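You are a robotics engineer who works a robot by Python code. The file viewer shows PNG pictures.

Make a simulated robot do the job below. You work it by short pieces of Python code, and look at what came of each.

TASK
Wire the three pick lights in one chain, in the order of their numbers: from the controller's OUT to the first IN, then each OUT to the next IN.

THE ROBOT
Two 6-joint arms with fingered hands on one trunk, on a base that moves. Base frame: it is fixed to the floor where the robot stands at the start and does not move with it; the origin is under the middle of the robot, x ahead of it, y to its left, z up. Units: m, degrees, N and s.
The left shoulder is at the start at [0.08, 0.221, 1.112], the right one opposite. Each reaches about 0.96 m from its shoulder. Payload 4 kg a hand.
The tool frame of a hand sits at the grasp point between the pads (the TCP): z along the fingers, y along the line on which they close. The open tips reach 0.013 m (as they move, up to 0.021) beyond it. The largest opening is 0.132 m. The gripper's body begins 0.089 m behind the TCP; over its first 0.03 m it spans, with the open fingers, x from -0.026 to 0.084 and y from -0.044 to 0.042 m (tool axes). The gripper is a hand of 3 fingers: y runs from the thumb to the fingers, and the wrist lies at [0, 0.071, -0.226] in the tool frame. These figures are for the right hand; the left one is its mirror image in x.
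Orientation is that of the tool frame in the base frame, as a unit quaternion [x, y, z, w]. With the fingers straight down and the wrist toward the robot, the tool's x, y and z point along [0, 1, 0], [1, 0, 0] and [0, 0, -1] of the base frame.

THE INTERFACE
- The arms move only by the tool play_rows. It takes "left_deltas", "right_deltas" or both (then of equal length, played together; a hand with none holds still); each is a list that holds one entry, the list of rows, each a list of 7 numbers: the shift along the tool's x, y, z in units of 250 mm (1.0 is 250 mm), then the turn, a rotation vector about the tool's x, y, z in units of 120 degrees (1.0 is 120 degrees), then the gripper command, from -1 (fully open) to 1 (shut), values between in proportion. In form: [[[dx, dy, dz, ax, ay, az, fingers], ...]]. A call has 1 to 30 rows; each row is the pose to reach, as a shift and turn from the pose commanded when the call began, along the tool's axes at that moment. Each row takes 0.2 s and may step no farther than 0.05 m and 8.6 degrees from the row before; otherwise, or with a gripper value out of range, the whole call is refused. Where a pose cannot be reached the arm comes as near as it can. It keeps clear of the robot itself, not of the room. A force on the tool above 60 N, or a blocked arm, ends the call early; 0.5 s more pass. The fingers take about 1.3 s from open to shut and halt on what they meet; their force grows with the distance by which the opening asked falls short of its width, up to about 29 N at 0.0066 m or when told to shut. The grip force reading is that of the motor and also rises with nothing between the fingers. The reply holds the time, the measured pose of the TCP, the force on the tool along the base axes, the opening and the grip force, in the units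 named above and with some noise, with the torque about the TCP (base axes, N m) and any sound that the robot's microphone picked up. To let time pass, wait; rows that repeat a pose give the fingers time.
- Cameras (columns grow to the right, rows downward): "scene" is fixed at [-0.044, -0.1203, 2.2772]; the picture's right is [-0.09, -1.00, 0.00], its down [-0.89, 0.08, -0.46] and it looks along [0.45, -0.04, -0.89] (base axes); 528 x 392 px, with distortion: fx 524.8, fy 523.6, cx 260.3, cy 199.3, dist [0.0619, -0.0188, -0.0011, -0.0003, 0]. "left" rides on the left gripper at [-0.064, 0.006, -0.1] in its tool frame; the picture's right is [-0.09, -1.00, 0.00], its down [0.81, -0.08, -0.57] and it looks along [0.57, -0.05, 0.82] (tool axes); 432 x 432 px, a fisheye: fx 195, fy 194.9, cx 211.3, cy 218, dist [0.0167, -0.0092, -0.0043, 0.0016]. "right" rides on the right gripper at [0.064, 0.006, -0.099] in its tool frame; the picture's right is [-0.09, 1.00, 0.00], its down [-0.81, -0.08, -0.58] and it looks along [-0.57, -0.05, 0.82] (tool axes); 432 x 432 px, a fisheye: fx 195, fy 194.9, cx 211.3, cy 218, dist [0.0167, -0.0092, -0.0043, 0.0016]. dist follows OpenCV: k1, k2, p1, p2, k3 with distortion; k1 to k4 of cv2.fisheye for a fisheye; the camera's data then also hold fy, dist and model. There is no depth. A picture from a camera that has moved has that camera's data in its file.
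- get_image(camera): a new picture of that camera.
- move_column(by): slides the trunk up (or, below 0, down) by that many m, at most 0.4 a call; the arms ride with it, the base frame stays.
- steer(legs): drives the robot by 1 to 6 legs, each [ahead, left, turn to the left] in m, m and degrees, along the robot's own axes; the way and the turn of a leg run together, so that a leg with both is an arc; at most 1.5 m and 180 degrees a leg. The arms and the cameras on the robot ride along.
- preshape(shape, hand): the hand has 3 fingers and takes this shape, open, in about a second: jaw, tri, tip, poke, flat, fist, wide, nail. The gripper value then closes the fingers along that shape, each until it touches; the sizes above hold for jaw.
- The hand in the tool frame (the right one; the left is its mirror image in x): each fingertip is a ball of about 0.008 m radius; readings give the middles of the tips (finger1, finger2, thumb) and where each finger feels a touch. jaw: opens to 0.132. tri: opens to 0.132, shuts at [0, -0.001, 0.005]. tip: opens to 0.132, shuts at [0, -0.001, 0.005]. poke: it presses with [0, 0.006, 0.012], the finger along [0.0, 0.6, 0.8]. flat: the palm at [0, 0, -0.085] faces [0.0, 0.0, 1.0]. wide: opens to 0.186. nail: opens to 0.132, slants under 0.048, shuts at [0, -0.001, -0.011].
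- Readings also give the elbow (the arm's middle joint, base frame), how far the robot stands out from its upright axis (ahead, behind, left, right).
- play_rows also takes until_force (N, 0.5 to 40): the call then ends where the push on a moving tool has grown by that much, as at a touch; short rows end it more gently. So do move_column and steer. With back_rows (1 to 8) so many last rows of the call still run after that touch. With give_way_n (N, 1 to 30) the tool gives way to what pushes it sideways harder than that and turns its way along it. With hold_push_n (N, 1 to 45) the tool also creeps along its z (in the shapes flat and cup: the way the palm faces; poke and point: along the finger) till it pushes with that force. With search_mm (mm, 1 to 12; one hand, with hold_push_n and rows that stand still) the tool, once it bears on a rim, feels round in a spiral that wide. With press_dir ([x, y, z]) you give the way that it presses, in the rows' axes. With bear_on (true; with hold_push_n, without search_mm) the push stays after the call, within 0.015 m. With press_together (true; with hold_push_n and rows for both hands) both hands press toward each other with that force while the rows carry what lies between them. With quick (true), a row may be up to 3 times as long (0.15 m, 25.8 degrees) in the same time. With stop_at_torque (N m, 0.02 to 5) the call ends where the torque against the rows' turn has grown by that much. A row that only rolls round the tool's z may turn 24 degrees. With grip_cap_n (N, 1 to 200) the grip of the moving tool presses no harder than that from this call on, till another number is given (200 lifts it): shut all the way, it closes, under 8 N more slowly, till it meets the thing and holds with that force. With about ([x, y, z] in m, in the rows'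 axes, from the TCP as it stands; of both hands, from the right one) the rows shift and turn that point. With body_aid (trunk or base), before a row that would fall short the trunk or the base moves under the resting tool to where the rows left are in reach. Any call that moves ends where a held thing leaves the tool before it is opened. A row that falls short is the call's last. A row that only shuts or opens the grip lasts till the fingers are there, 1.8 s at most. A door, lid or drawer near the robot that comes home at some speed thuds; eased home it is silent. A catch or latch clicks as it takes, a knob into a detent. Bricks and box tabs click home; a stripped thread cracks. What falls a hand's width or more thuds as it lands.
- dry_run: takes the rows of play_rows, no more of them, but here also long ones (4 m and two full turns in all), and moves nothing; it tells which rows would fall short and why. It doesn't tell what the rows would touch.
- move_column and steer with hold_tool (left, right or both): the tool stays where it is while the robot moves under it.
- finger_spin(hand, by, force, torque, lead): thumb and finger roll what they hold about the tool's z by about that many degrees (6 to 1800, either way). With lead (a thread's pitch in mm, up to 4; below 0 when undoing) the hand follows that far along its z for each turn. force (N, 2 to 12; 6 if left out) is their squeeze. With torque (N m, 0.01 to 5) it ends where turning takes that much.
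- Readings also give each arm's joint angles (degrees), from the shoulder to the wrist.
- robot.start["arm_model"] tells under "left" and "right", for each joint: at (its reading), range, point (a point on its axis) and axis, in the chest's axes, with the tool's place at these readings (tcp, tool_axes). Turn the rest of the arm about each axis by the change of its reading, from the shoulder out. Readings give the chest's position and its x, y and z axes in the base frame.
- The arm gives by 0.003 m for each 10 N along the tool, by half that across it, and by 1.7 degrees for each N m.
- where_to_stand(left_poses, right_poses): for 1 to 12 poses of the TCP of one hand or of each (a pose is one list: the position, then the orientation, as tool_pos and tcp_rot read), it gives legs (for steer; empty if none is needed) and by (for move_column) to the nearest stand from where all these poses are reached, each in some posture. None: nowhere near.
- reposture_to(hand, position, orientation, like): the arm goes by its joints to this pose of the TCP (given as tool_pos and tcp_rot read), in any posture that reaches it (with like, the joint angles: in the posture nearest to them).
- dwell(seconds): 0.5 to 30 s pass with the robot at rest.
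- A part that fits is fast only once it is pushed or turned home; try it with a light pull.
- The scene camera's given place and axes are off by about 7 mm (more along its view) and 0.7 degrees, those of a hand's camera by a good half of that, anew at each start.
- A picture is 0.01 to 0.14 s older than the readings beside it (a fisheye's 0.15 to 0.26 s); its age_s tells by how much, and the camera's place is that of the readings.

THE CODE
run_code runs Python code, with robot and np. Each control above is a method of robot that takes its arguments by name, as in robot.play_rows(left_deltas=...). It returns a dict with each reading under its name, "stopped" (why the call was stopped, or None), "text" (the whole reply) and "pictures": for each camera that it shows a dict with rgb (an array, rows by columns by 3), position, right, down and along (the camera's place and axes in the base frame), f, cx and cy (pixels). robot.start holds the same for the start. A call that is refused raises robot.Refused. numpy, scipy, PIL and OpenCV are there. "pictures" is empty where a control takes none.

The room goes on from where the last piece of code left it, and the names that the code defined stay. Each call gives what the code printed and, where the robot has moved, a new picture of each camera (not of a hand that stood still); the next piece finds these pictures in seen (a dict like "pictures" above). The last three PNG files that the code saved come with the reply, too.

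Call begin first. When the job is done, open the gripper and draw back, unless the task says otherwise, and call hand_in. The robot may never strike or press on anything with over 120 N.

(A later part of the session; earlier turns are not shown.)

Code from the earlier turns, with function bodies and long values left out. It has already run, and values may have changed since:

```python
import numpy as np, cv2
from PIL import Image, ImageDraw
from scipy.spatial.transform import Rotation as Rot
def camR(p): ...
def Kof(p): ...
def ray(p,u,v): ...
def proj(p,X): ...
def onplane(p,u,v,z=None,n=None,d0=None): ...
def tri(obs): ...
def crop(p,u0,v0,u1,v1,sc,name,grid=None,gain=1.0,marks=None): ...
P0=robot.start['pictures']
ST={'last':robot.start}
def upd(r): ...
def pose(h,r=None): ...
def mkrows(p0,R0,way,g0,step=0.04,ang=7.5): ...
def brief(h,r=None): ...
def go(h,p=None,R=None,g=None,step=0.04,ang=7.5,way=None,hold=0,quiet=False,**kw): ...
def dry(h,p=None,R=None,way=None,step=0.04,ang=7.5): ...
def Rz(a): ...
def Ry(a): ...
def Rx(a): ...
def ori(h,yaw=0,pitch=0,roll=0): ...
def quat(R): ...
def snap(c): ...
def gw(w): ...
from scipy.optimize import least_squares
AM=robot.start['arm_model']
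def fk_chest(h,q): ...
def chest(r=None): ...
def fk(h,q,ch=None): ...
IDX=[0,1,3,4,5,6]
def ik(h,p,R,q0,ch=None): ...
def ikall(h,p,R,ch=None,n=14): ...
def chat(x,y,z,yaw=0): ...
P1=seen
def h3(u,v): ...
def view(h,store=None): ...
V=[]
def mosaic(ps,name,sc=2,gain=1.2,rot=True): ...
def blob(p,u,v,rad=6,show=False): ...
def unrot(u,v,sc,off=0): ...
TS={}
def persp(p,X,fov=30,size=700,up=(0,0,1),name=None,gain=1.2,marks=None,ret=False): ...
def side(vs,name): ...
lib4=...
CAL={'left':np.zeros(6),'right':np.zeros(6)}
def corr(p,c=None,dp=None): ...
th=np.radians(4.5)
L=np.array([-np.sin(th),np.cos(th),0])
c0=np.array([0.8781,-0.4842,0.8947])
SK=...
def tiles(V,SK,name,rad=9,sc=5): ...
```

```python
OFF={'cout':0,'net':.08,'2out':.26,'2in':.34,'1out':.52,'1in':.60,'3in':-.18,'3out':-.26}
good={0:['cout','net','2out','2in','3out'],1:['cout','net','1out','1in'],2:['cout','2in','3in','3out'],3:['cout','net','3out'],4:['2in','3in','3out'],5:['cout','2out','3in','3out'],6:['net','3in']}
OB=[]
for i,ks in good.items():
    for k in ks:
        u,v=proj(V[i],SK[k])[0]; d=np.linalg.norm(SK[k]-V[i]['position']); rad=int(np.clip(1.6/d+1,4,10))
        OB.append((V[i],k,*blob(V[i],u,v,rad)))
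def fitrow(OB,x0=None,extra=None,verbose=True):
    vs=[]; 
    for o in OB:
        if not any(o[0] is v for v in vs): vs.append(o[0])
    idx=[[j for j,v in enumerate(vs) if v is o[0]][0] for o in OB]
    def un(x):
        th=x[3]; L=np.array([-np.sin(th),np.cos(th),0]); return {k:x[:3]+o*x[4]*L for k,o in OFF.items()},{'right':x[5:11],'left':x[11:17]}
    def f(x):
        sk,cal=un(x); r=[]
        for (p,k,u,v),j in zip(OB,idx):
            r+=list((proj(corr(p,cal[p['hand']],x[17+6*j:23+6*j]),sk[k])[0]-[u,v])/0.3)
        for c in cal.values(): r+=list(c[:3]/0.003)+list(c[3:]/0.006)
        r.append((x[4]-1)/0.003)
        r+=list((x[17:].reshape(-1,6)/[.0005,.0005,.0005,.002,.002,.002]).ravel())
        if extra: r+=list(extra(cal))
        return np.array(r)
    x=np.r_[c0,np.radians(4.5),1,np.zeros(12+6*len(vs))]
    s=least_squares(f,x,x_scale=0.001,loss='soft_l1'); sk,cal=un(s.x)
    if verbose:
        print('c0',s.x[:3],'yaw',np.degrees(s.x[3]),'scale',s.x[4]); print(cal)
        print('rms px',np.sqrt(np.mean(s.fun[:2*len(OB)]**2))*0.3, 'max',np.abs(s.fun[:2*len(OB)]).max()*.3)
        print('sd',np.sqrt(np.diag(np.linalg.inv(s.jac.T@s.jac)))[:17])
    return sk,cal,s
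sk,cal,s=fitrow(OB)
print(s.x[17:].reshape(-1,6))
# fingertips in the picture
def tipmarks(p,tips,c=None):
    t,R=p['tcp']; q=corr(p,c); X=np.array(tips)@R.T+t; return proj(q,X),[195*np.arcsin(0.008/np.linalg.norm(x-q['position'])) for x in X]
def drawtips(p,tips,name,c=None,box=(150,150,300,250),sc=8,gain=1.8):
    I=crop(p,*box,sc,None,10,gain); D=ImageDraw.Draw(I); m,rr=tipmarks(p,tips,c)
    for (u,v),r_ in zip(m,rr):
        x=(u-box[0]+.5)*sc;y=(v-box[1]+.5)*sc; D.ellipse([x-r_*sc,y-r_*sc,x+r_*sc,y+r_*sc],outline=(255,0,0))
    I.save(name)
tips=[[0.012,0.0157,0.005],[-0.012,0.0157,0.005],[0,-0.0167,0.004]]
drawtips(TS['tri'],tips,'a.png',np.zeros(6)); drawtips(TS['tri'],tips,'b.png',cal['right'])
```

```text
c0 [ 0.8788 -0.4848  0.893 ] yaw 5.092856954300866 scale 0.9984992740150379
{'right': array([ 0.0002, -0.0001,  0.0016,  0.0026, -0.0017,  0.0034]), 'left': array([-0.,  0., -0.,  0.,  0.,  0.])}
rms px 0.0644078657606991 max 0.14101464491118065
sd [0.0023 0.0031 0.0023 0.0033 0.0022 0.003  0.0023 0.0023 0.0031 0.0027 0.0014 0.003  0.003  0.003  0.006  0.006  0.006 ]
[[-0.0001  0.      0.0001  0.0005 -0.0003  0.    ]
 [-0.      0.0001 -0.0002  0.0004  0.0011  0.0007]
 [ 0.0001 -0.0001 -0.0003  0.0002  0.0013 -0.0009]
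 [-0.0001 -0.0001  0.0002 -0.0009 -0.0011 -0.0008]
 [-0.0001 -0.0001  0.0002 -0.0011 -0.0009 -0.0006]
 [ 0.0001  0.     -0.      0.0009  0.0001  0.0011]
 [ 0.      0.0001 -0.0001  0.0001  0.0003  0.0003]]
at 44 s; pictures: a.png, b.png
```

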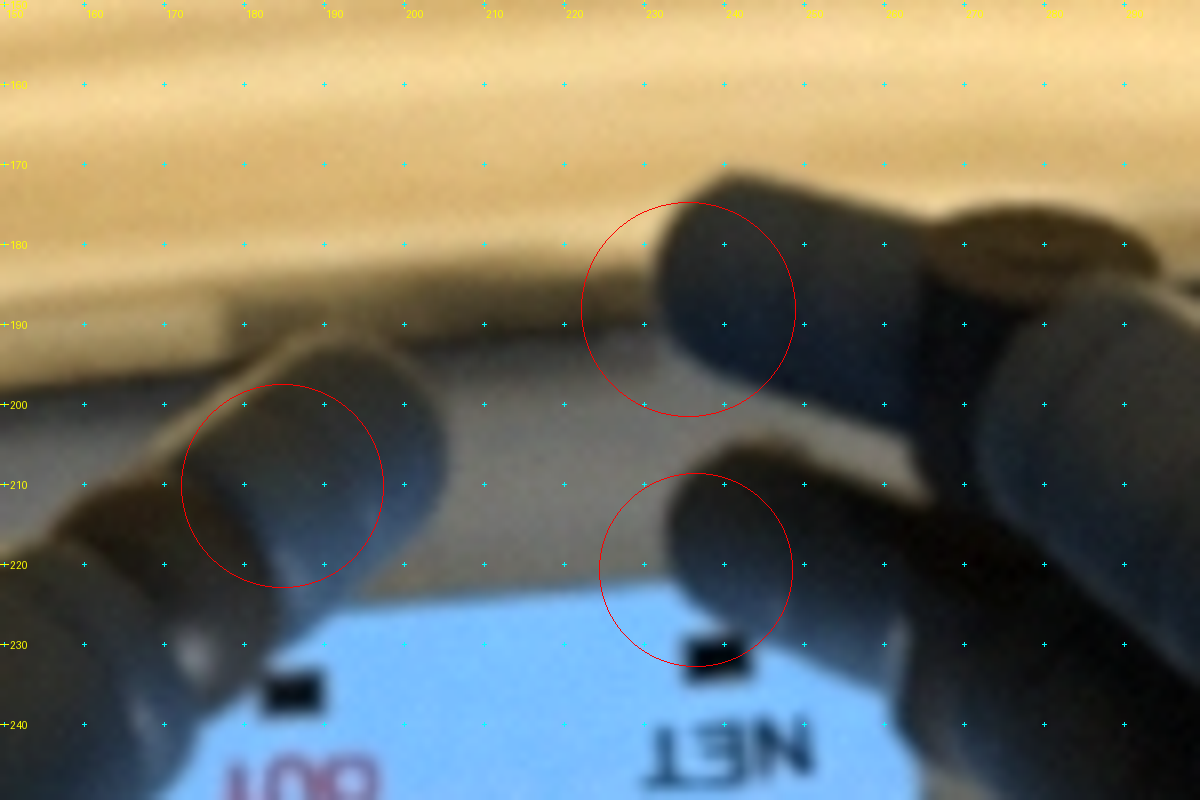

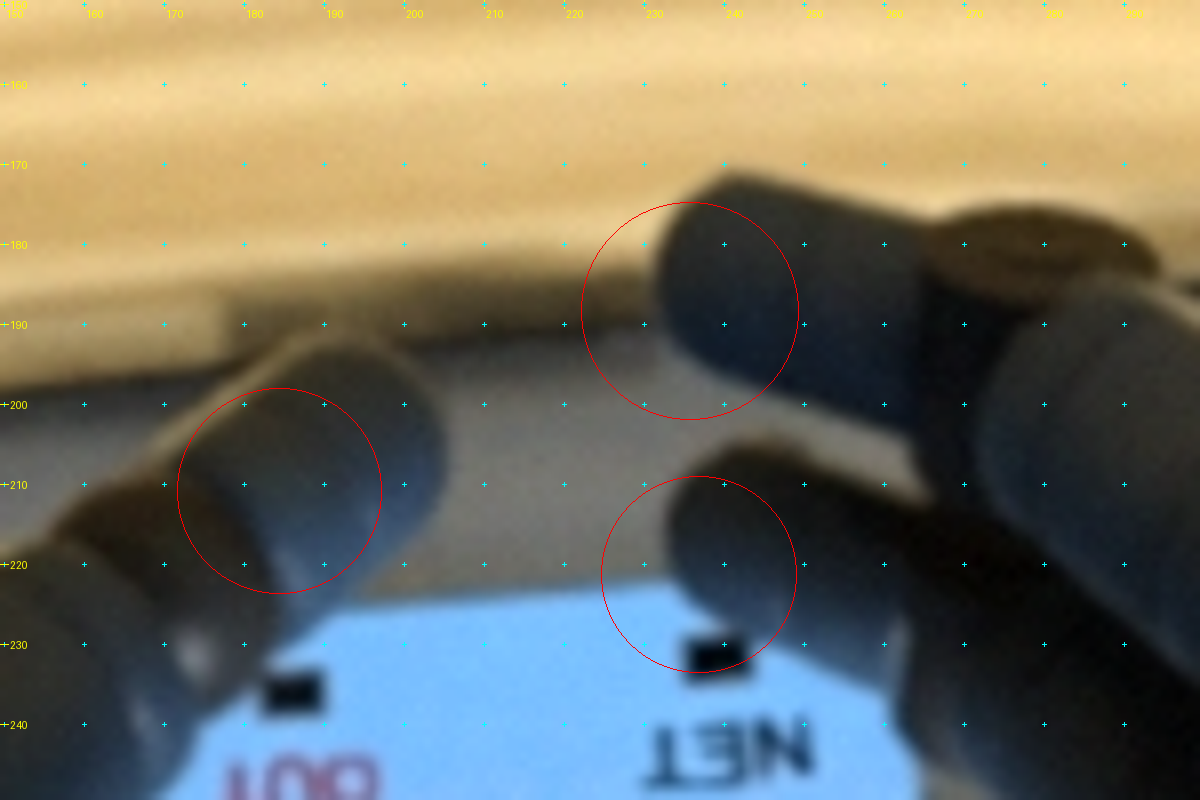

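```python
TIPOBS=[(TS['tri'],[0.012,0.0157,0.005],245.5,185),(TS['tri'],[-0.012,0.0157,0.005],245,217),(TS['tri'],[0,-0.0167,0.004],192,205)]
def extra(cal):
    r=[]
    for p,t,u,v in TIPOBS: r+=list((tipmarks(p,[t],cal[p['hand']])[0][0]-[u,v])/1.2)
    return r
sk,cal,s=fitrow(OB,extra=extra); CAL.update(cal); SK=sk
print(extra(cal))
A=persp(corr(V[6]),[0.76,-0.345,0.805],36); B=persp(corr(V[3]),[0.76,-0.345,0.805],22)
crop(np.hstack([A['rgb'],B['rgb']]),0,0,1400,700,1,'a.png',50)
```

```text
c0 [ 0.88   -0.4901  0.895 ] yaw 5.075683344133082 scale 0.9980019629428614
{'right': array([-0.005 ,  0.0025,  0.0024,  0.0024, -0.002 ,  0.0035]), 'left': array([-0.,  0., -0.,  0., -0.,  0.])}
rms px 0.06492552217140193 max 0.17543245799500087
sd [0.002  0.0008 0.001  0.0033 0.0022 0.0006 0.0007 0.002  0.0031 0.0027 0.0014 0.003  0.003  0.003  0.006  0.006  0.006 ]
[np.float64(-0.6973627776660626), np.float64(-0.9511180212762109), np.float64(-0.07321841770149717), np.float64(0.25933953693903317), np.float64(0.523566925470007), np.float64(1.31736680403165)]
at 44 s; pictures: a.png
```

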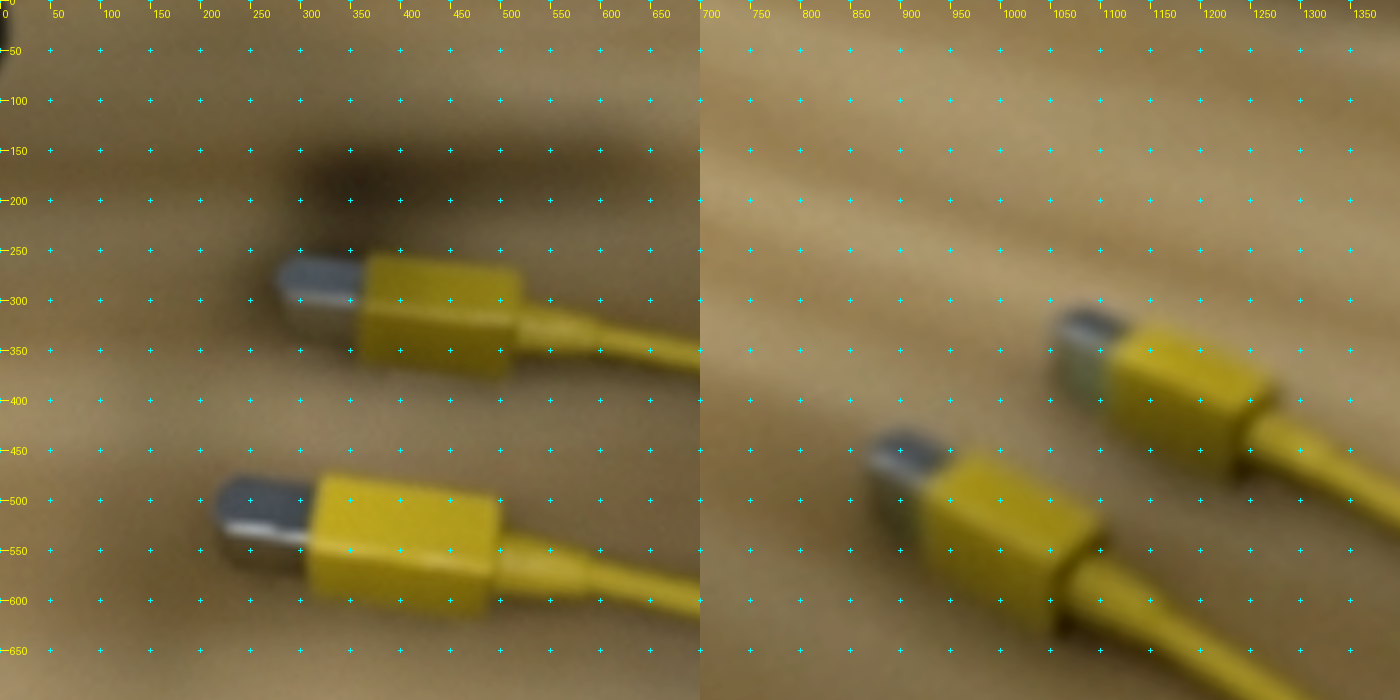

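```python
pts={'far top front':((322,474),(975,450)),'far top rear':((500,497),(1108,518)),'near top front':((310,540),(928,482)),'near top rear':((494,562),(1066,562)),
'near bot front':((308,596),(922,560)),'near bot rear':((483,618),(1052,636))}
Q={}
for k,(a_,b_) in pts.items():
    X,e=tri([(A,*a_),(B,b_[0]-700,b_[1])]); Q[k]=X; print(k,X,np.round(e,4))
print(A['position'],B['position'])
zt=Q['near top rear'][2]
for nm,uv in {'tip':(215,505),'nose far':(300,482),'nose near':(290,532),'boot end':(590,575)}.items(): print(nm,onplane(A,*uv,zt-0.002),onplane(A,*uv,zt-0.007))
C=persp(corr(V[5]),SK['cout'],12,gain=2.5)
Nn=np.array([np.cos(s.x[3]),np.sin(s.x[3]),0]); 
crop(C['rgb'],0,0,700,700,1,'a.png',50)
print('mm/px',np.linalg.norm(SK['cout']-C['position'])/C['f']*1000)
```

```text
far top front [ 0.7465 -0.342   0.7954] [0.0002 0.0002]
far top rear [ 0.7436 -0.3649  0.7963] [0.0003 0.0003]
near top front [ 0.7365 -0.3413  0.7962] [0. 0.]
near top rear [ 0.7351 -0.364   0.7947] [0.0004 0.0004]
near bot front [ 0.7351 -0.3407  0.7834] [0.0001 0.0001]
near bot rear [ 0.7326 -0.3636  0.7837] [0.0004 0.0004]
[ 0.6723 -0.3494  0.9157] [ 0.592  -0.4543  0.9469]
tip [ 0.7429 -0.3283  0.7927] [ 0.7458 -0.3274  0.7877]
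nose far [ 0.747  -0.3391  0.7927] [ 0.75   -0.3387  0.7877]
nose near [ 0.7395 -0.3384  0.7927] [ 0.7422 -0.3379  0.7877]
boot end [ 0.7353 -0.3764  0.7927] [ 0.7379 -0.3774  0.7877]
mm/px 0.05916583410477402
at 44 s; pictures: a.png
```

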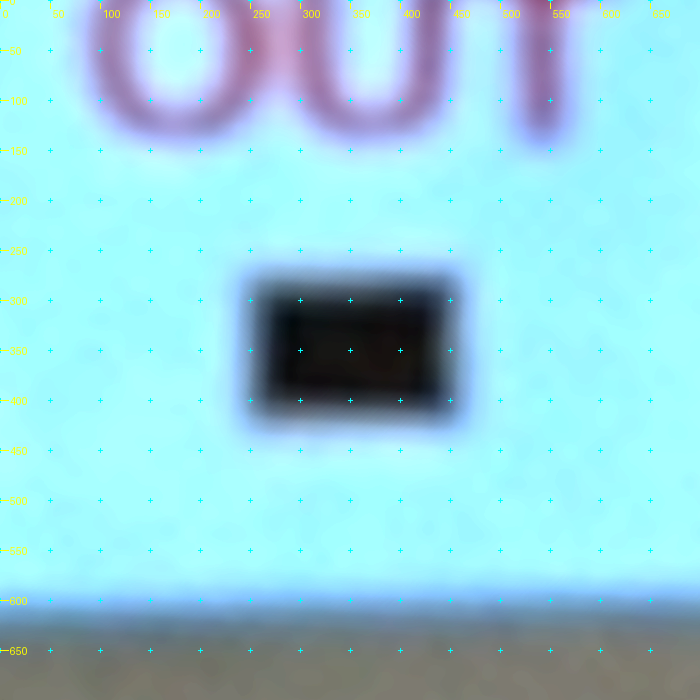

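```python
import time
th=s.x[3]; N=np.array([np.cos(th),np.sin(th),0]); L=np.array([-np.sin(th),np.cos(th),0]); UP=np.array([0,0,1.]); YAW=np.degrees(th)
c0=SK['cout']
def bench(X): X=np.array(X)-c0; return np.array([X@N,X@L,X[2]+c0[2]])
A=persp(corr(V[0]),c0+[-0.05,0,0.15],60); B=persp(corr(V[1]),c0+[-0.05,0,0.17],70)
crop(np.hstack([A['rgb'],B['rgb']]),0,0,1400,700,1,'a.png',50)
```

```text
at 44 s; pictures: a.png
```

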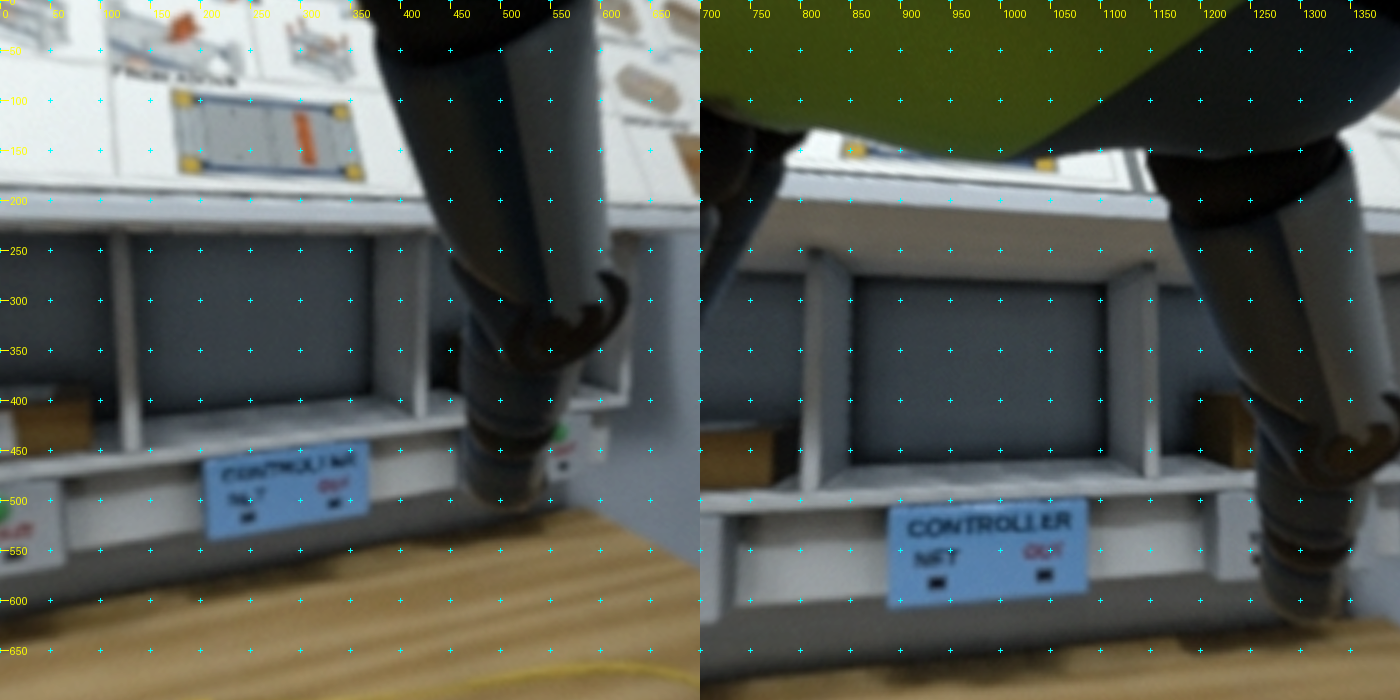

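```python
def line2(obs):
    A_=np.zeros((2,2));b=np.zeros(2)
    for p,u,v in obs:
        o,d=ray(p,u,v); o2=bench(o)[[0,2]]; d2=np.array([d@N,d[2]]); d2/=np.linalg.norm(d2); M=np.eye(2)-np.outer(d2,d2);A_+=M;b+=M@o2
    return np.linalg.solve(A_,b)
print('ledge bottom front',line2([(A,250,223),(B,300,207)]))
print('ledge top front',line2([(A,250,200),(B,300,187)]))
print('divider top',bench(tri([(A,120,234),(B,113,249)])[0]),'bottom',bench(tri([(A,132,450),(B,109,490)])[0]))
print('ctrl corners',[bench(tri([(A,*a_),(B,*b_)])[0]) for a_,b_ in [((207,541),(190,609)),((368,512),(387,592)),((366,443),(385,500))]])
def oriP(h,yaw,pitch,roll):
    B=np.diag([-1.,1,-1]) if h=='right' else np.diag([1.,-1,-1])
    return Rz(yaw)@Rx(roll)@Ry(-pitch)@B
print(oriP('right',5,15,90))
for cx,cy,cz in [(0.05,-0.3,1.35),(0.05,-0.5,1.35),(0.1,-0.5,1.25),(0.1,-0.4,1.15)]:
    ch=chat(cx,cy,cz,0); print('chest',cx,cy,cz)
    print('  pick',[np.round(q).tolist() for q in ikall('right',[0.78,-0.36,0.795],oriP('right',86,15,0),ch)])
    print('  cout',[np.round(q).tolist() for q in ikall('right',c0-0.02*N,oriP('right',5,15,90),ch)])
```

```text
ledge bottom front [-0.1123  1.1399]
ledge top front [-0.1035  1.1544]
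divider top [-0.0076  0.1681  1.1358] bottom [0.0058 0.1698 0.965 ]
ctrl corners [array([0.0113, 0.1133, 0.8741]), array([ 0.0031, -0.035 ,  0.879 ]), array([ 0.0004, -0.0322,  0.9492])]
[[-0.9848 -0.      0.1736]
 [ 0.1736  0.      0.9848]
 [-0.      1.     -0.    ]]
chest 0.05 -0.3 1.35
  pick [[-11.0, 35.0, 0.0, 52.0, 2.0, -45.0, -161.0]]
  cout []
chest 0.05 -0.5 1.35
  pick []
  cout []
chest 0.1 -0.5 1.25
  pick [[-30.0, 40.0, 0.0, 61.0, -13.0, -60.0, -138.0]]
  cout [[-1.0, 49.0, 0.0, 37.0, 50.0, -79.0, -87.0], [-1.0, 49.0, 0.0, 37.0, -130.0, 79.0, 93.0]]
chest 0.1 -0.4 1.15
  pick [[-21.0, 36.0, 0.0, 84.0, -6.0, -79.0, -150.0]]
  cout [[8.0, 49.0, 0.0, 53.0, 50.0, -96.0, -80.0], [8.0, 49.0, 0.0, 52.0, -130.0, 96.0, 100.0]]
at 44 s; pictures: none, as the robot has not moved
```

```python
a0=dict(P0['right'],hand='right'); a1=dict(P1['right'],hand='right')
crop(np.hstack([a0['rgb'],a1['rgb']]),0,0,864,432,2,'a.png',24,1.8)
```

```text
at 44 s; pictures: a.png
```

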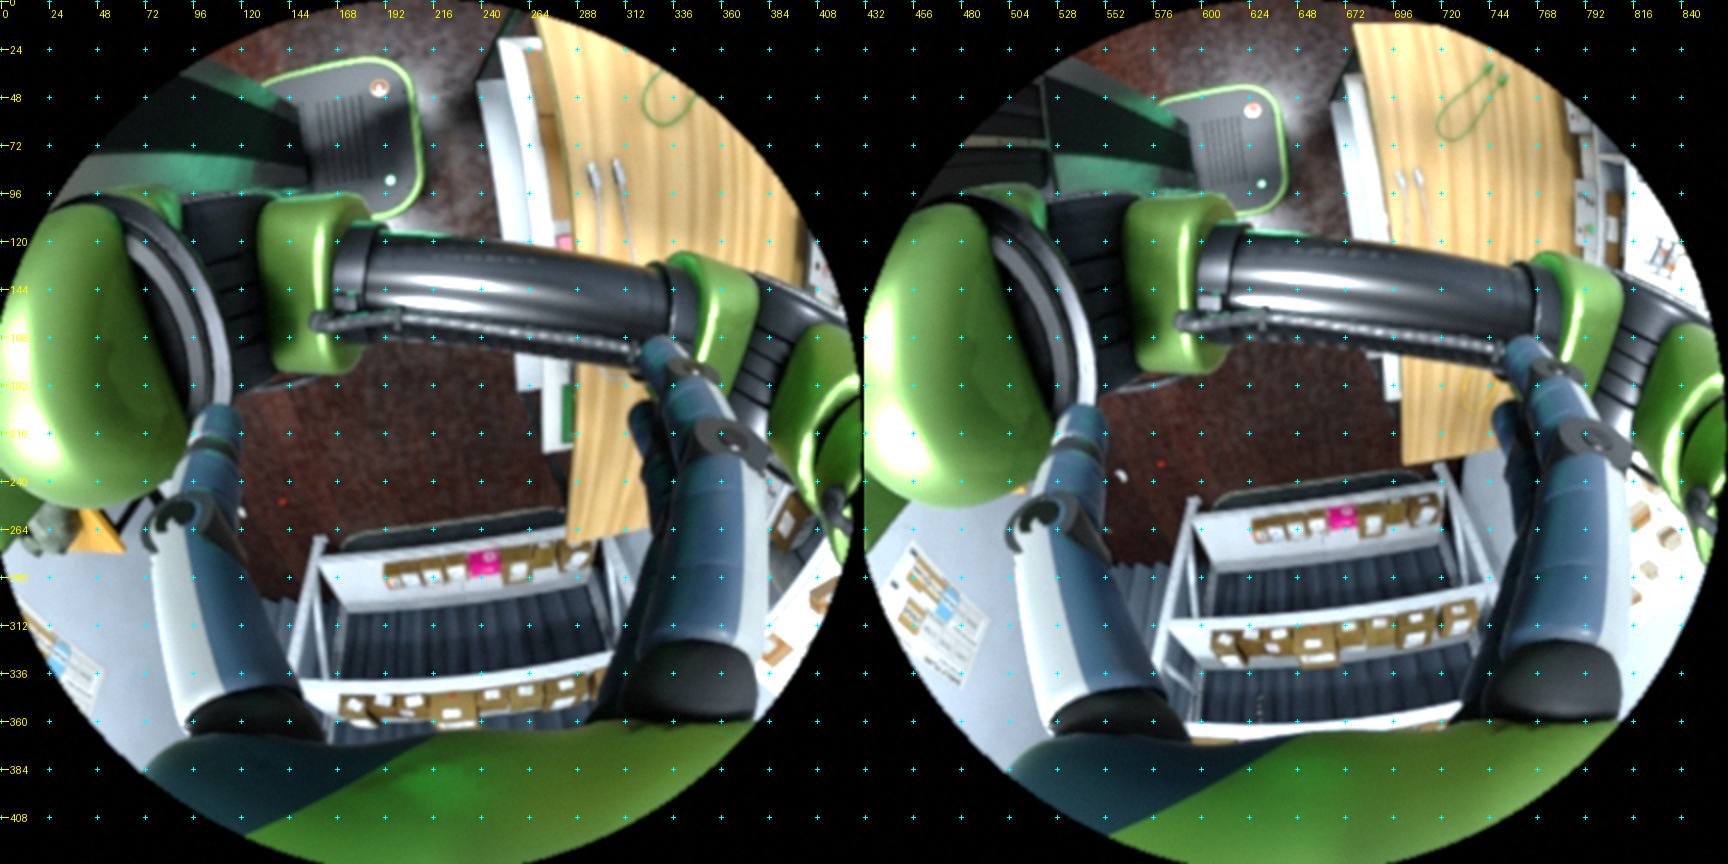

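```python
c0_,c1_=corr(a0),corr(a1)
X,e=tri([(c0_,189,43),(c1_,626-432,55)]);print('base button',X,e)
zb=X[2]-0.02
print([onplane(c0_,u,v,zb) for u,v in [(210,70),(205,40),(185,29),(205,102),(188,108)]])
print('rack foot',onplane(c0_,159,270,0.0),onplane(c1_,597-432,250,0.0),onplane(c1_,720-432,233,0.0))
print('mat',onplane(c0_,220,259,0.0))
print('shelf corner',tri([(c0_,269.5,225),(c1_,692-432,198)]))
print('table corner',onplane(c0_,283,271,0.782),onplane(c0_,284,100,0.782),bench(onplane(c0_,283,271,0.782)),bench(onplane(c0_,284,100,0.782)))
print('lower shelf',tri([(c0_,257.5,194),(c1_,684-432,177)]))
```

```text
base button [0.1551 0.1081 0.3527] [9.177565657174422e-05, 9.177565657171486e-05]
[array([ 0.2371, -0.0435,  0.3327]), array([0.2295, 0.1205, 0.3327]), array([0.1426, 0.1981, 0.3327]), array([ 0.1971, -0.2047,  0.3327]), array([ 0.1112, -0.225 ,  0.3327])]
rack foot [-0.4962 -1.7581  0.    ] [-0.4748 -1.7433  0.    ] [ 0.9749 -1.6252  0.    ]
mat [ 0.1776 -1.6283  0.    ]
shelf corner (array([ 0.4957, -0.8542,  0.4953]), [0.00445546839871439, 0.004455468398714381])
table corner [ 0.4982 -0.9118  0.782 ] [ 0.4316 -0.199   0.782 ] [-0.4176 -0.3862  0.782 ] [-0.4209  0.3296  0.782 ]
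lower shelf (array([ 0.508 , -0.8669,  0.1053]), [0.00786571955001491, 0.007865719550015022])
at 44 s; pictures: none, as the robot has not moved
```

```python
def toolcam(p):
    q=corr(p); t,R=p['tcp']; q=dict(q); q['position']=R.T@(q['position']-t)
    for k in('right','down','along'): q[k]=R.T@q[k]
    return q
T=toolcam(TS['tri'])
Vv=persp(T,[0,0.005,-0.01],70,900,up=(0,0,-1),gain=2.0)
crop(Vv['rgb'],0,0,900,900,1,'a.png',50)
```

```text
at 44 s; pictures: a.png
```

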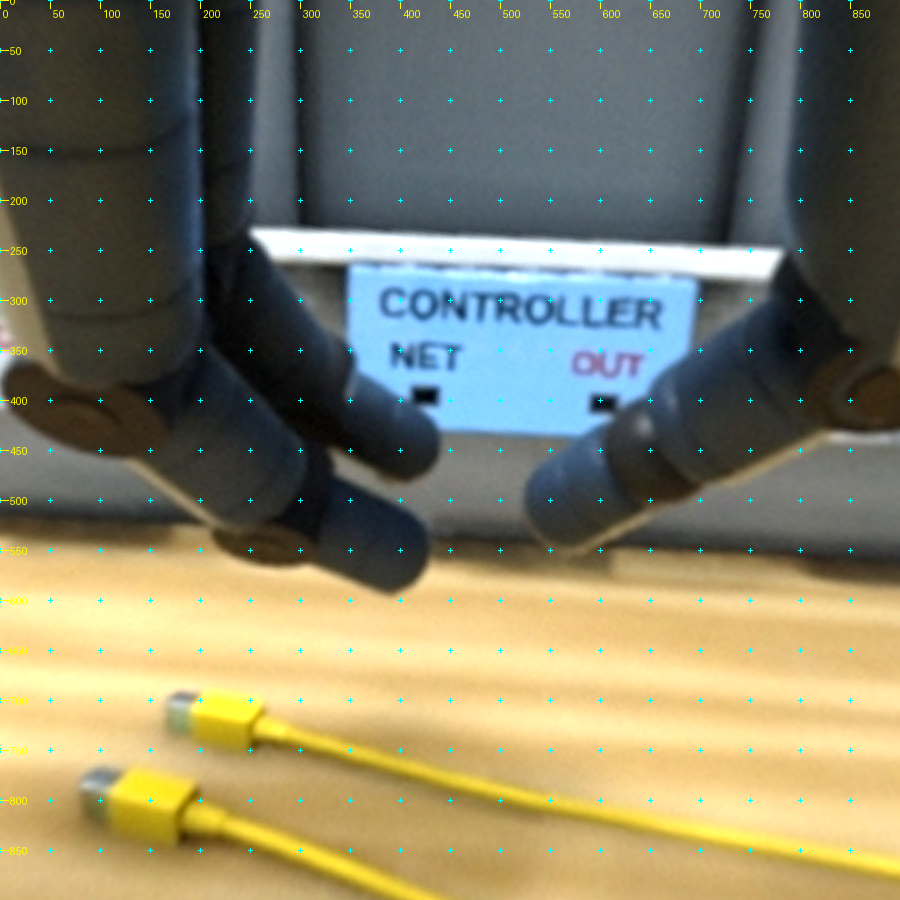

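```python
ex=np.array([1.,0,0])
for nm,(u,v),x in [('tip1',(388,552),.012),('dip disc',(268,548),.0215),('pip disc',(80,415),.023),('tip2',(402,445),-.012),('thumb tip',(566,511),0),('thumb ip',(650,455),0),('thumb disc',(870,398),.012)]:
    print(nm,onplane(Vv,u,v,n=ex,d0=x))
```

```text
tip1 [0.012  0.0151 0.0056]
dip disc [ 0.0215  0.0301 -0.0131]
pip disc [ 0.023   0.042  -0.0455]
tip2 [-0.012   0.0153  0.0066]
thumb tip [ 0.     -0.0171  0.0082]
thumb ip [ 0.     -0.0279 -0.0116]
thumb disc [ 0.012  -0.0435 -0.042 ]
at 44 s; pictures: none, as the robot has not moved
```

```python
def W(n,l,z): X=c0+n*N+l*L; X[2]=z; return X
PIT=12
def margin(h,q):
    rg=np.array(AM[h]['range'])[IDX]; x=q[IDX]; return min((x-rg[:,0]).min(),(rg[:,1]-x).min())
qpick=[-20,38,0,70,-8,-70,-145]; qins=[5,49,0,50,50,-90,-80]
print(bench([0.78,-0.36,0.79]),bench([0.74,-0.36,0.79]),bench([0.5,-0.17,0.79]),bench([0.71,0.11,0.79]))
for cz in (1.15,1.22,1.3):
  for l in (-0.1,0,0.1,0.2,0.3):
    X=W(-0.76,l,cz); ch=chat(*X,YAW); out=[]
    for p,R,q0 in [([0.78,-0.36,0.795],oriP('right',86,PIT,0),qpick),(W(-0.02,0,0.895),oriP('right',YAW,PIT,90),qins),(W(-0.10,0,0.895),oriP('right',YAW,PIT,90),qins)]:
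        q,e=ik('right',np.array(p),R,q0,ch); out.append(str(np.round(q[IDX]).astype(int).tolist())+(' X' if e>2e-3 else ' m%d ez%.2f'%(margin('right',q),fk('right',q,ch)[2][3][2])))
    print(cz,l,*out)
```

```text
[-0.0881  0.1384  0.79  ] [-0.1279  0.142   0.79  ] [-0.3502  0.3525  0.79  ] [-0.1162  0.6128  0.79  ]
1.15 -0.1 [-39, 55, 49, -23, -70, -126] m44 ez0.97 [-9, 43, 63, 46, -85, -64] m29 ez0.90 [-11, 30, 86, 45, -91, -56] m23 ez0.85
1.15 0 [-32, 43, 72, -18, -78, -137] m35 ez0.90 [0, 42, 66, 49, -93, -69] m22 ez0.90 [0, 29, 88, 49, -99, -61] m16 ez0.84
1.15 0.1 [-23, 36, 85, -12, -82, -146] m26 ez0.87 [9, 43, 63, 51, -98, -75] m16 ez0.90 [11, 30, 86, 53, -106, -68] m9 ez0.85
1.15 0.2 [-14, 32, 93, -6, -84, -155] m17 ez0.85 [18, 48, 54, 51, -102, -84] m12 ez0.93 [20, 34, 79, 54, -111, -76] m3 ez0.86
1.15 0.3 [-3, 30, 96, 1, -85, -163] m8 ez0.84 [26, 59, 32, 49, -102, -98] m13 ez0.99 [29, 42, 66, 53, -115, -86] m0 ez0.90
1.22 -0.1 [-39, 54, 40, -26, -60, -121] m37 ez1.03 [-9, 42, 53, 47, -78, -72] m37 ez0.97 [-11, 27, 79, 45, -84, -63] m30 ez0.91
1.22 0 [-32, 40, 65, -19, -69, -133] m38 ez0.96 [0, 40, 57, 49, -86, -77] m29 ez0.96 [0, 26, 81, 49, -92, -69] m22 ez0.90
1.22 0.1 [-23, 32, 79, -13, -72, -144] m28 ez0.92 [9, 42, 54, 50, -92, -84] m23 ez0.97 [11, 27, 79, 51, -99, -76] m15 ez0.91
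1.22 0.2 [-14, 27, 88, -6, -74, -154] m18 ez0.91 [18, 48, 42, 50, -95, -93] m20 ez1.00 [20, 32, 72, 52, -105, -85] m9 ez0.92
1.22 0.3 [-3, 25, 91, 1, -75, -164] m8 ez0.90 [26, 64, 12, 48, -89, -109] X [29, 40, 58, 50, -108, -95] m6 ez0.96
1.3 -0.1 [-39, 61, 12, -35, -41, -107] X [-9, 46, 33, 51, -67, -85] m31 ez1.07 [-11, 26, 67, 47, -75, -72] m39 ez0.98
1.3 0 [-32, 39, 54, -21, -57, -129] m43 ez1.04 [0, 43, 39, 51, -76, -89] m36 ez1.05 [0, 25, 70, 49, -84, -79] m31 ez0.98
1.3 0.1 [-23, 30, 70, -14, -61, -141] m31 ez1.00 [9, 46, 33, 51, -81, -96] m31 ez1.07 [11, 26, 67, 50, -91, -86] m23 ez0.98
1.3 0.2 [-14, 25, 78, -6, -62, -152] m19 ez0.98 [18, 57, 12, 50, -79, -109] X [20, 32, 58, 50, -97, -95] m18 ez1.00
1.3 0.3 [-3, 22, 82, 2, -63, -164] m7 ez0.97 [26, 58, 12, 47, -80, -111] X [29, 42, 40, 48, -98, -107] m16 ez1.05
at 44 s; pictures: none, as the robot has not moved
```

```python
go('right',way=[([0.72,-0.35,0.93],ori('right',4,35),None),([0.52,-0.35,1.02],ori('right',4,40),None)])
q0=np.array(ST['last']['right_joint angles'])
pR=np.array([0.55,-0.33,1.0]); RR_=oriP('right',35,40,0)
q,e=ik('right',pR,RR_,[5,0,0,120,-30,-80,-110]); print(q,e); qR=q
for s_ in np.linspace(0,1,9):
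    pp,_,pts=fk('right',q0+s_*(q-q0)); print(pp,pts[5])
print('left')
qL=np.array(ST['last']['left_joint angles'])
for p,yaw,pit in [([0.55,0.42,0.95],80,30),([0.55,0.38,1.05],45,45),([0.55,0.33,1.12],10,60)]:
    qL,e=ik('left',np.array(p),oriP('left',yaw,pit,0),qL); print(qL,e,fk('left',qL)[2][[3,5]].ravel())
```

```text
right t 46.6 pos [0.52, -0.3519, 1.0218] q [-0.032, 0.938, 0.014, 0.345] F [0.0, 1.1, 0.4] T [0.03, -0.04, -0.05] w 0.0695 gf 0.1 J [14.2, -7.0, 0.0, 131.2, 152.3, 76.9, 81.5] stopped: None
[  23.3064   -2.1627    0.      122.232     5.0759  -66.2848 -132.9206] 1.288365955496122e-13
[ 0.5177 -0.3532  1.0227] [ 0.3666 -0.2937  1.1945]
[ 0.5053 -0.4446  1.0612] [ 0.3704 -0.3008  1.1917]
[ 0.4827 -0.5133  1.1446] [ 0.3739 -0.3081  1.1889]
[ 0.4702 -0.5214  1.2562] [ 0.3772 -0.3156  1.1862]
[ 0.4893 -0.4574  1.3448] [ 0.3804 -0.3232  1.1834]
[ 0.5412 -0.3561  1.3549] [ 0.3833 -0.331   1.1807]
[ 0.5958 -0.2796  1.2695] [ 0.386  -0.3389  1.1781]
[ 0.6077 -0.2725  1.1277] [ 0.3884 -0.347   1.1754]
[ 0.55 -0.33  1.  ] [ 0.3907 -0.3552  1.1728]
left
[   7.4605   12.8732    0.       96.1354  -49.7799 -115.      -34.4186] 0.33282580045596133 [0.1991 0.2362 1.0532 0.5319 0.2798 1.1291]
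[  -0.4774   10.2174    0.      114.0674  -64.294  -111.7404  -60.4894] 9.252380407934829e-09 [0.1835 0.2197 1.0479 0.4872 0.2172 1.2096]
[  1.1517  -4.2708   0.     135.967  -48.3193 -80.7836 -73.2751] 1.7591412259932823e-13 [0.0895 0.2207 1.0334 0.3698 0.2264 1.2329]
at 47 s; pictures: scene, right
```

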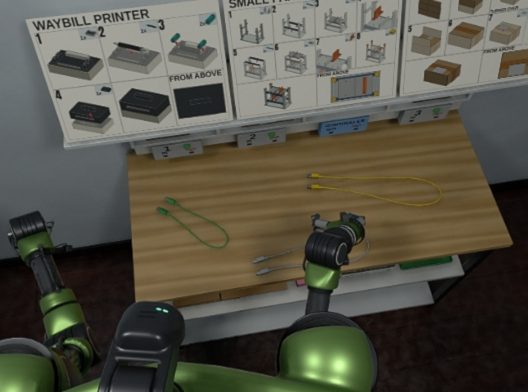

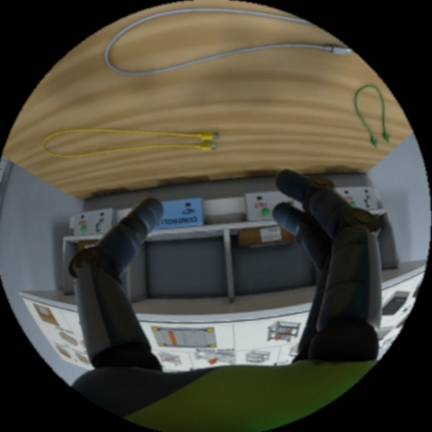

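```python
def repo(h,q):
    p,R,_=fk(h,np.array(q,float)); r=upd(robot.reposture_to(hand=h,position=[float(x) for x in p],orientation=quat(R),like=[float(x) for x in q])); brief(h); return r
q0=np.array(ST['last']['right_joint angles'])
try:
    repo('right',qR)
except robot.Refused as e:
    print('refused',e)
    repo('right',q0+0.45*(qR-q0)); repo('right',qR)
```

```text
right t 51.3 pos [0.5504, -0.3299, 0.9999] q [-0.281, 0.896, 0.102, 0.327] F [0.0, 0.4, -0.7] T [0.02, 0.02, 0.0] w 0.0696 gf 0.0 J [23.6, -2.6, 0.0, 122.8, 5.3, -66.1, -133.0] stopped: None
at 51 s; pictures: scene, right
```

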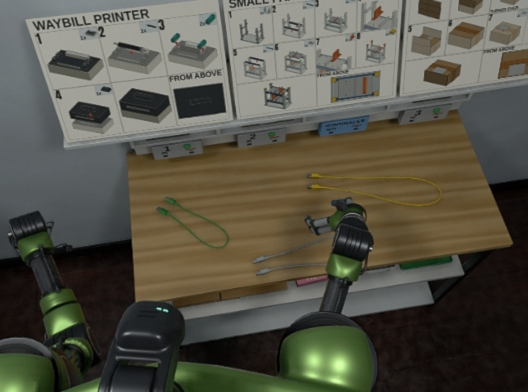

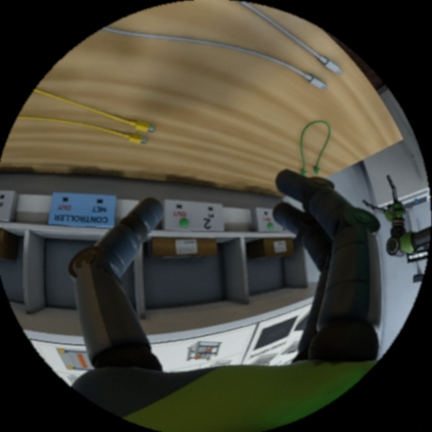

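```python
view('right',V)
qL,e=ik('left',np.array([0.55,0.30,1.03]),oriP('left',0,50,0),[1,-4,0,136,-48,-81,-73]); print(qL,e)
repo('left',qL)
go('left',g=gw(0.016),quiet=True,hold=1)
VL=[]; TL=view('left',VL); print(ST['last']['left_fingertips'])
go('left',g=-1,quiet=True,hold=1)
for p,yaw,pit in [([0.62,0.12,0.96],-10,45),([0.70,0.09,0.88],5,30)]:
    print(ik('left',np.array(p),oriP('left',yaw,pit,0),qL))
tipsL=[[-0.012,0.0162,0.005],[0.012,0.0162,0.005],[0,-0.0165,0.004]]
drawtips(TL,tipsL,'a.png',box=(130,150,280,250),gain=2)
```

```text
[  1.7054  -8.2196   0.     128.7669 -40.482  -74.3019 -78.3952] 8.0226956432015e-14
left t 54.0 pos [0.5506, 0.2987, 1.0306] q [0.906, 0.001, 0.423, 0.001] F [0.5, 0.7, 0.0] T [0.0, 0.01, -0.01] w 0.1319 gf 0.1 J [1.7, -8.5, 0.0, 129.1, -40.4, -74.3, -78.3] stopped: None
[[-0.0117, 0.0148, 0.006], [0.0118, 0.0147, 0.0044], [0.0001, -0.018, 0.0032]]
(array([-21.0001,   3.7953,   0.    , 105.8575, -48.5175, -78.3515, -65.6147]), 1.139298514117852e-14)
(array([-22.2912,  28.5614,   0.    ,  63.5196, -48.2649, -88.8192, -52.0035]), 5.167601565587146e-11)
at 59 s; pictures: scene, left, a.png
```

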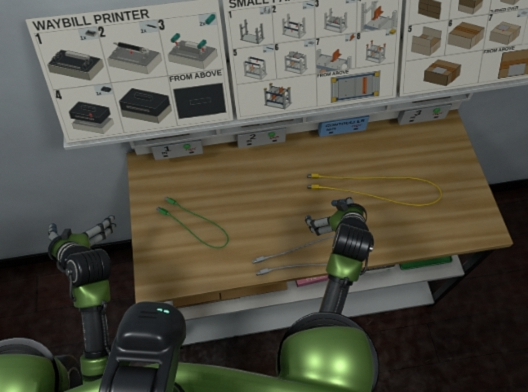

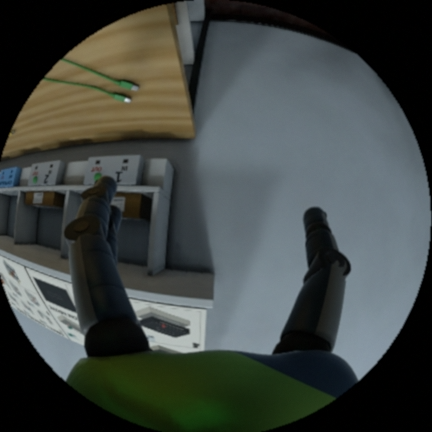

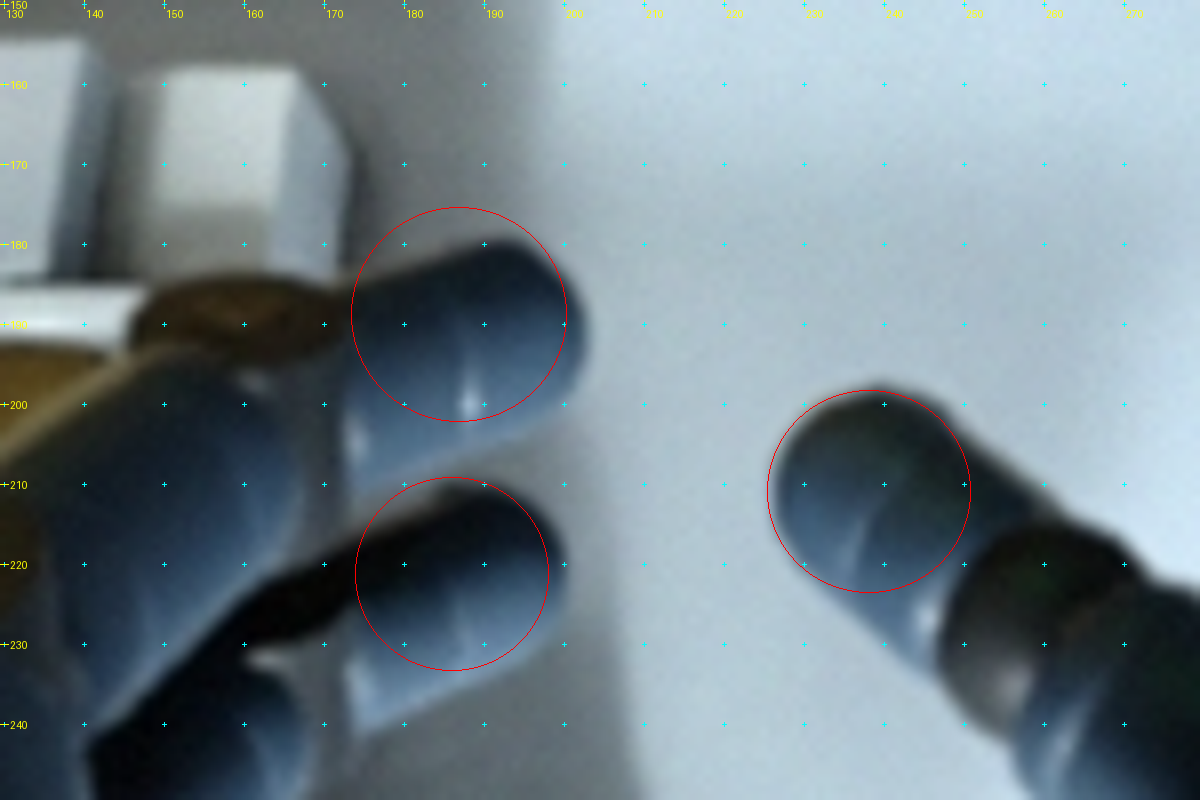

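```python
TIPOBS+= [(TL,[-0.012,0.0148,0.005],189.5,192),(TL,[0.012,0.0147,0.005],188,221.5),(TL,[0,-0.018,0.004],239,210)]
for p,yaw,pit in [([0.62,0.14,0.96],-10,45),([0.74,0.10,0.88],5,35),([0.74,0.08,0.87],-40,30),([0.74,-0.05,0.93],-20,45)]:
    go('left',p,oriP('left',yaw,pit,0)); view('left',VL)
Gp=np.array([0.715,0.12,0.79])
side([persp(corr(VL[2]),Gp,60,gain=1.5),persp(corr(VL[3]),Gp,50,gain=1.5)],'a.png')
tiles(VL,SK,'b.png',12,5)
```

```text
left t 61.0 pos [0.6204, 0.1409, 0.9615] q [0.921, -0.081, 0.38, 0.032] F [-0.3, 0.1, 0.4] T [-0.02, 0.02, 0.02] w 0.1315 gf 0.0 J [-18.2, 2.5, 0.0, 108.2, -47.1, -77.1, -68.4] stopped: None
left t 63.0 pos [0.7399, 0.1006, 0.8789] q [0.952, 0.039, 0.302, -0.014] F [0.4, 0.2, 0.0] T [0.0, 0.0, 0.03] w 0.1315 gf 0.1 J [-20.7, 31.7, 0.0, 56.5, -51.3, -81.8, -46.6] stopped: None
left t 66.4 pos [0.7384, 0.0792, 0.8688] q [0.908, -0.329, 0.244, 0.09] F [-0.1, -0.6, 0.6] T [0.01, 0.01, -0.02] w 0.1315 gf 0.1 J [-13.2, 25.3, 0.0, 67.4, -30.0, -53.1, -96.0] stopped: None
left t 68.4 pos [0.7414, -0.0535, 0.931] q [0.91, -0.16, 0.377, 0.064] F [-0.3, -0.1, -0.3] T [-0.02, 0.01, 0.03] w 0.1315 gf 0.1 J [-30.6, 29.6, 0.0, 64.8, -52.2, -68.2, -53.4] stopped: None
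at 69 s; pictures: scene, left, a.png, b.png
```

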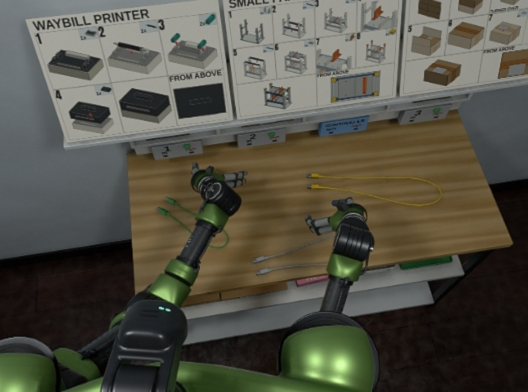

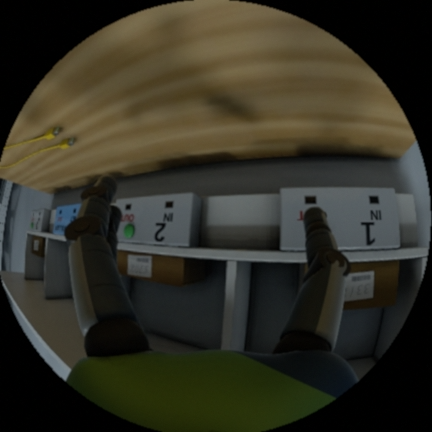

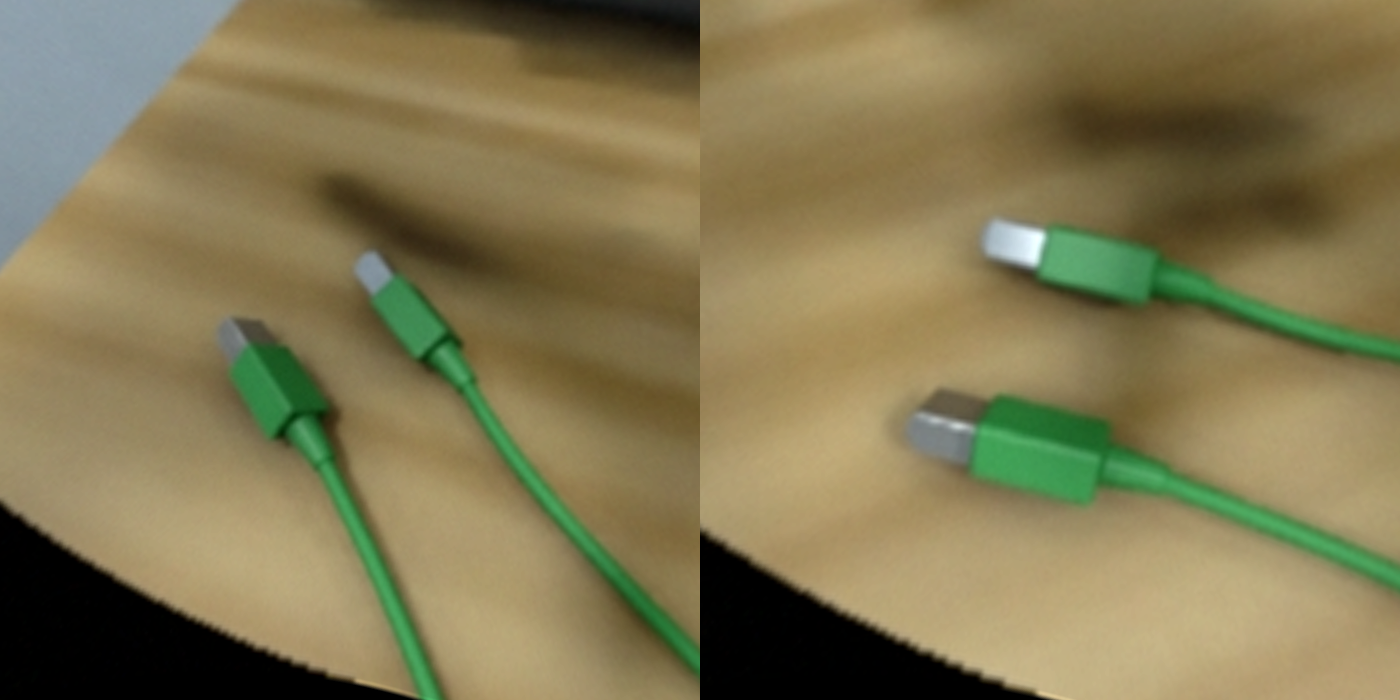

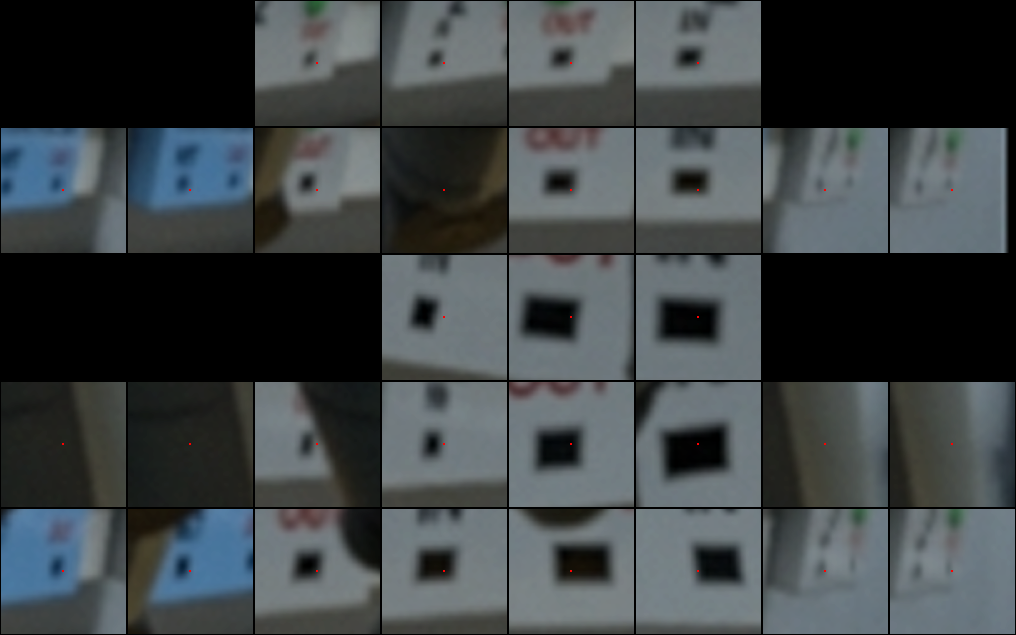

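```python
goodL={0:['2out','2in','1out','1in'],1:['net','1out','1in'],2:['2in','1out','1in'],3:['2in','1out','1in'],4:['cout','net','2out','2in','1out','1in']}
for i,ks in goodL.items():
    for k in ks:
        u,v=proj(VL[i],SK[k])[0]; d=np.linalg.norm(SK[k]-VL[i]['position']); rad=int(np.clip(1.6/d+1,4,10))
        OB.append((VL[i],k,*blob(VL[i],u+1,v+0.5,rad)))
sk,cal,s=fitrow(OB,extra=extra); CAL.update(cal); SK=sk; print(np.round(extra(cal),1)); print(np.abs(s.x[17:].reshape(-1,6)).max(0))
th=s.x[3]; N=np.array([np.cos(th),np.sin(th),0]); L=np.array([-np.sin(th),np.cos(th),0]); YAW=np.degrees(th); c0=SK['cout']
tiles(VL+V[5:],SK,'b.png',12,5)
```

```text
c0 [ 0.8819 -0.4901  0.8949] yaw 4.937747160616454 scale 1.0012404352424897
{'right': array([-0.0045,  0.0023,  0.0033,  0.001 , -0.0033,  0.0042]), 'left': array([ 0.    ,  0.0001, -0.0053,  0.0026,  0.0014,  0.0022])}
rms px 0.07562961522970134 max 0.23053993189007826
sd [0.0013 0.0007 0.0007 0.0022 0.0013 0.0005 0.0007 0.0013 0.0027 0.0021 0.0012 0.0005 0.0007 0.001  0.003  0.0022 0.0016]
[-0.9 -1.2 -0.2  0.2  0.   1.2  0.3 -1.1  0.7  0.2 -0.   1.4]
[0.0006 0.0003 0.0002 0.0012 0.0017 0.0017]
at 69 s; pictures: b.png
```

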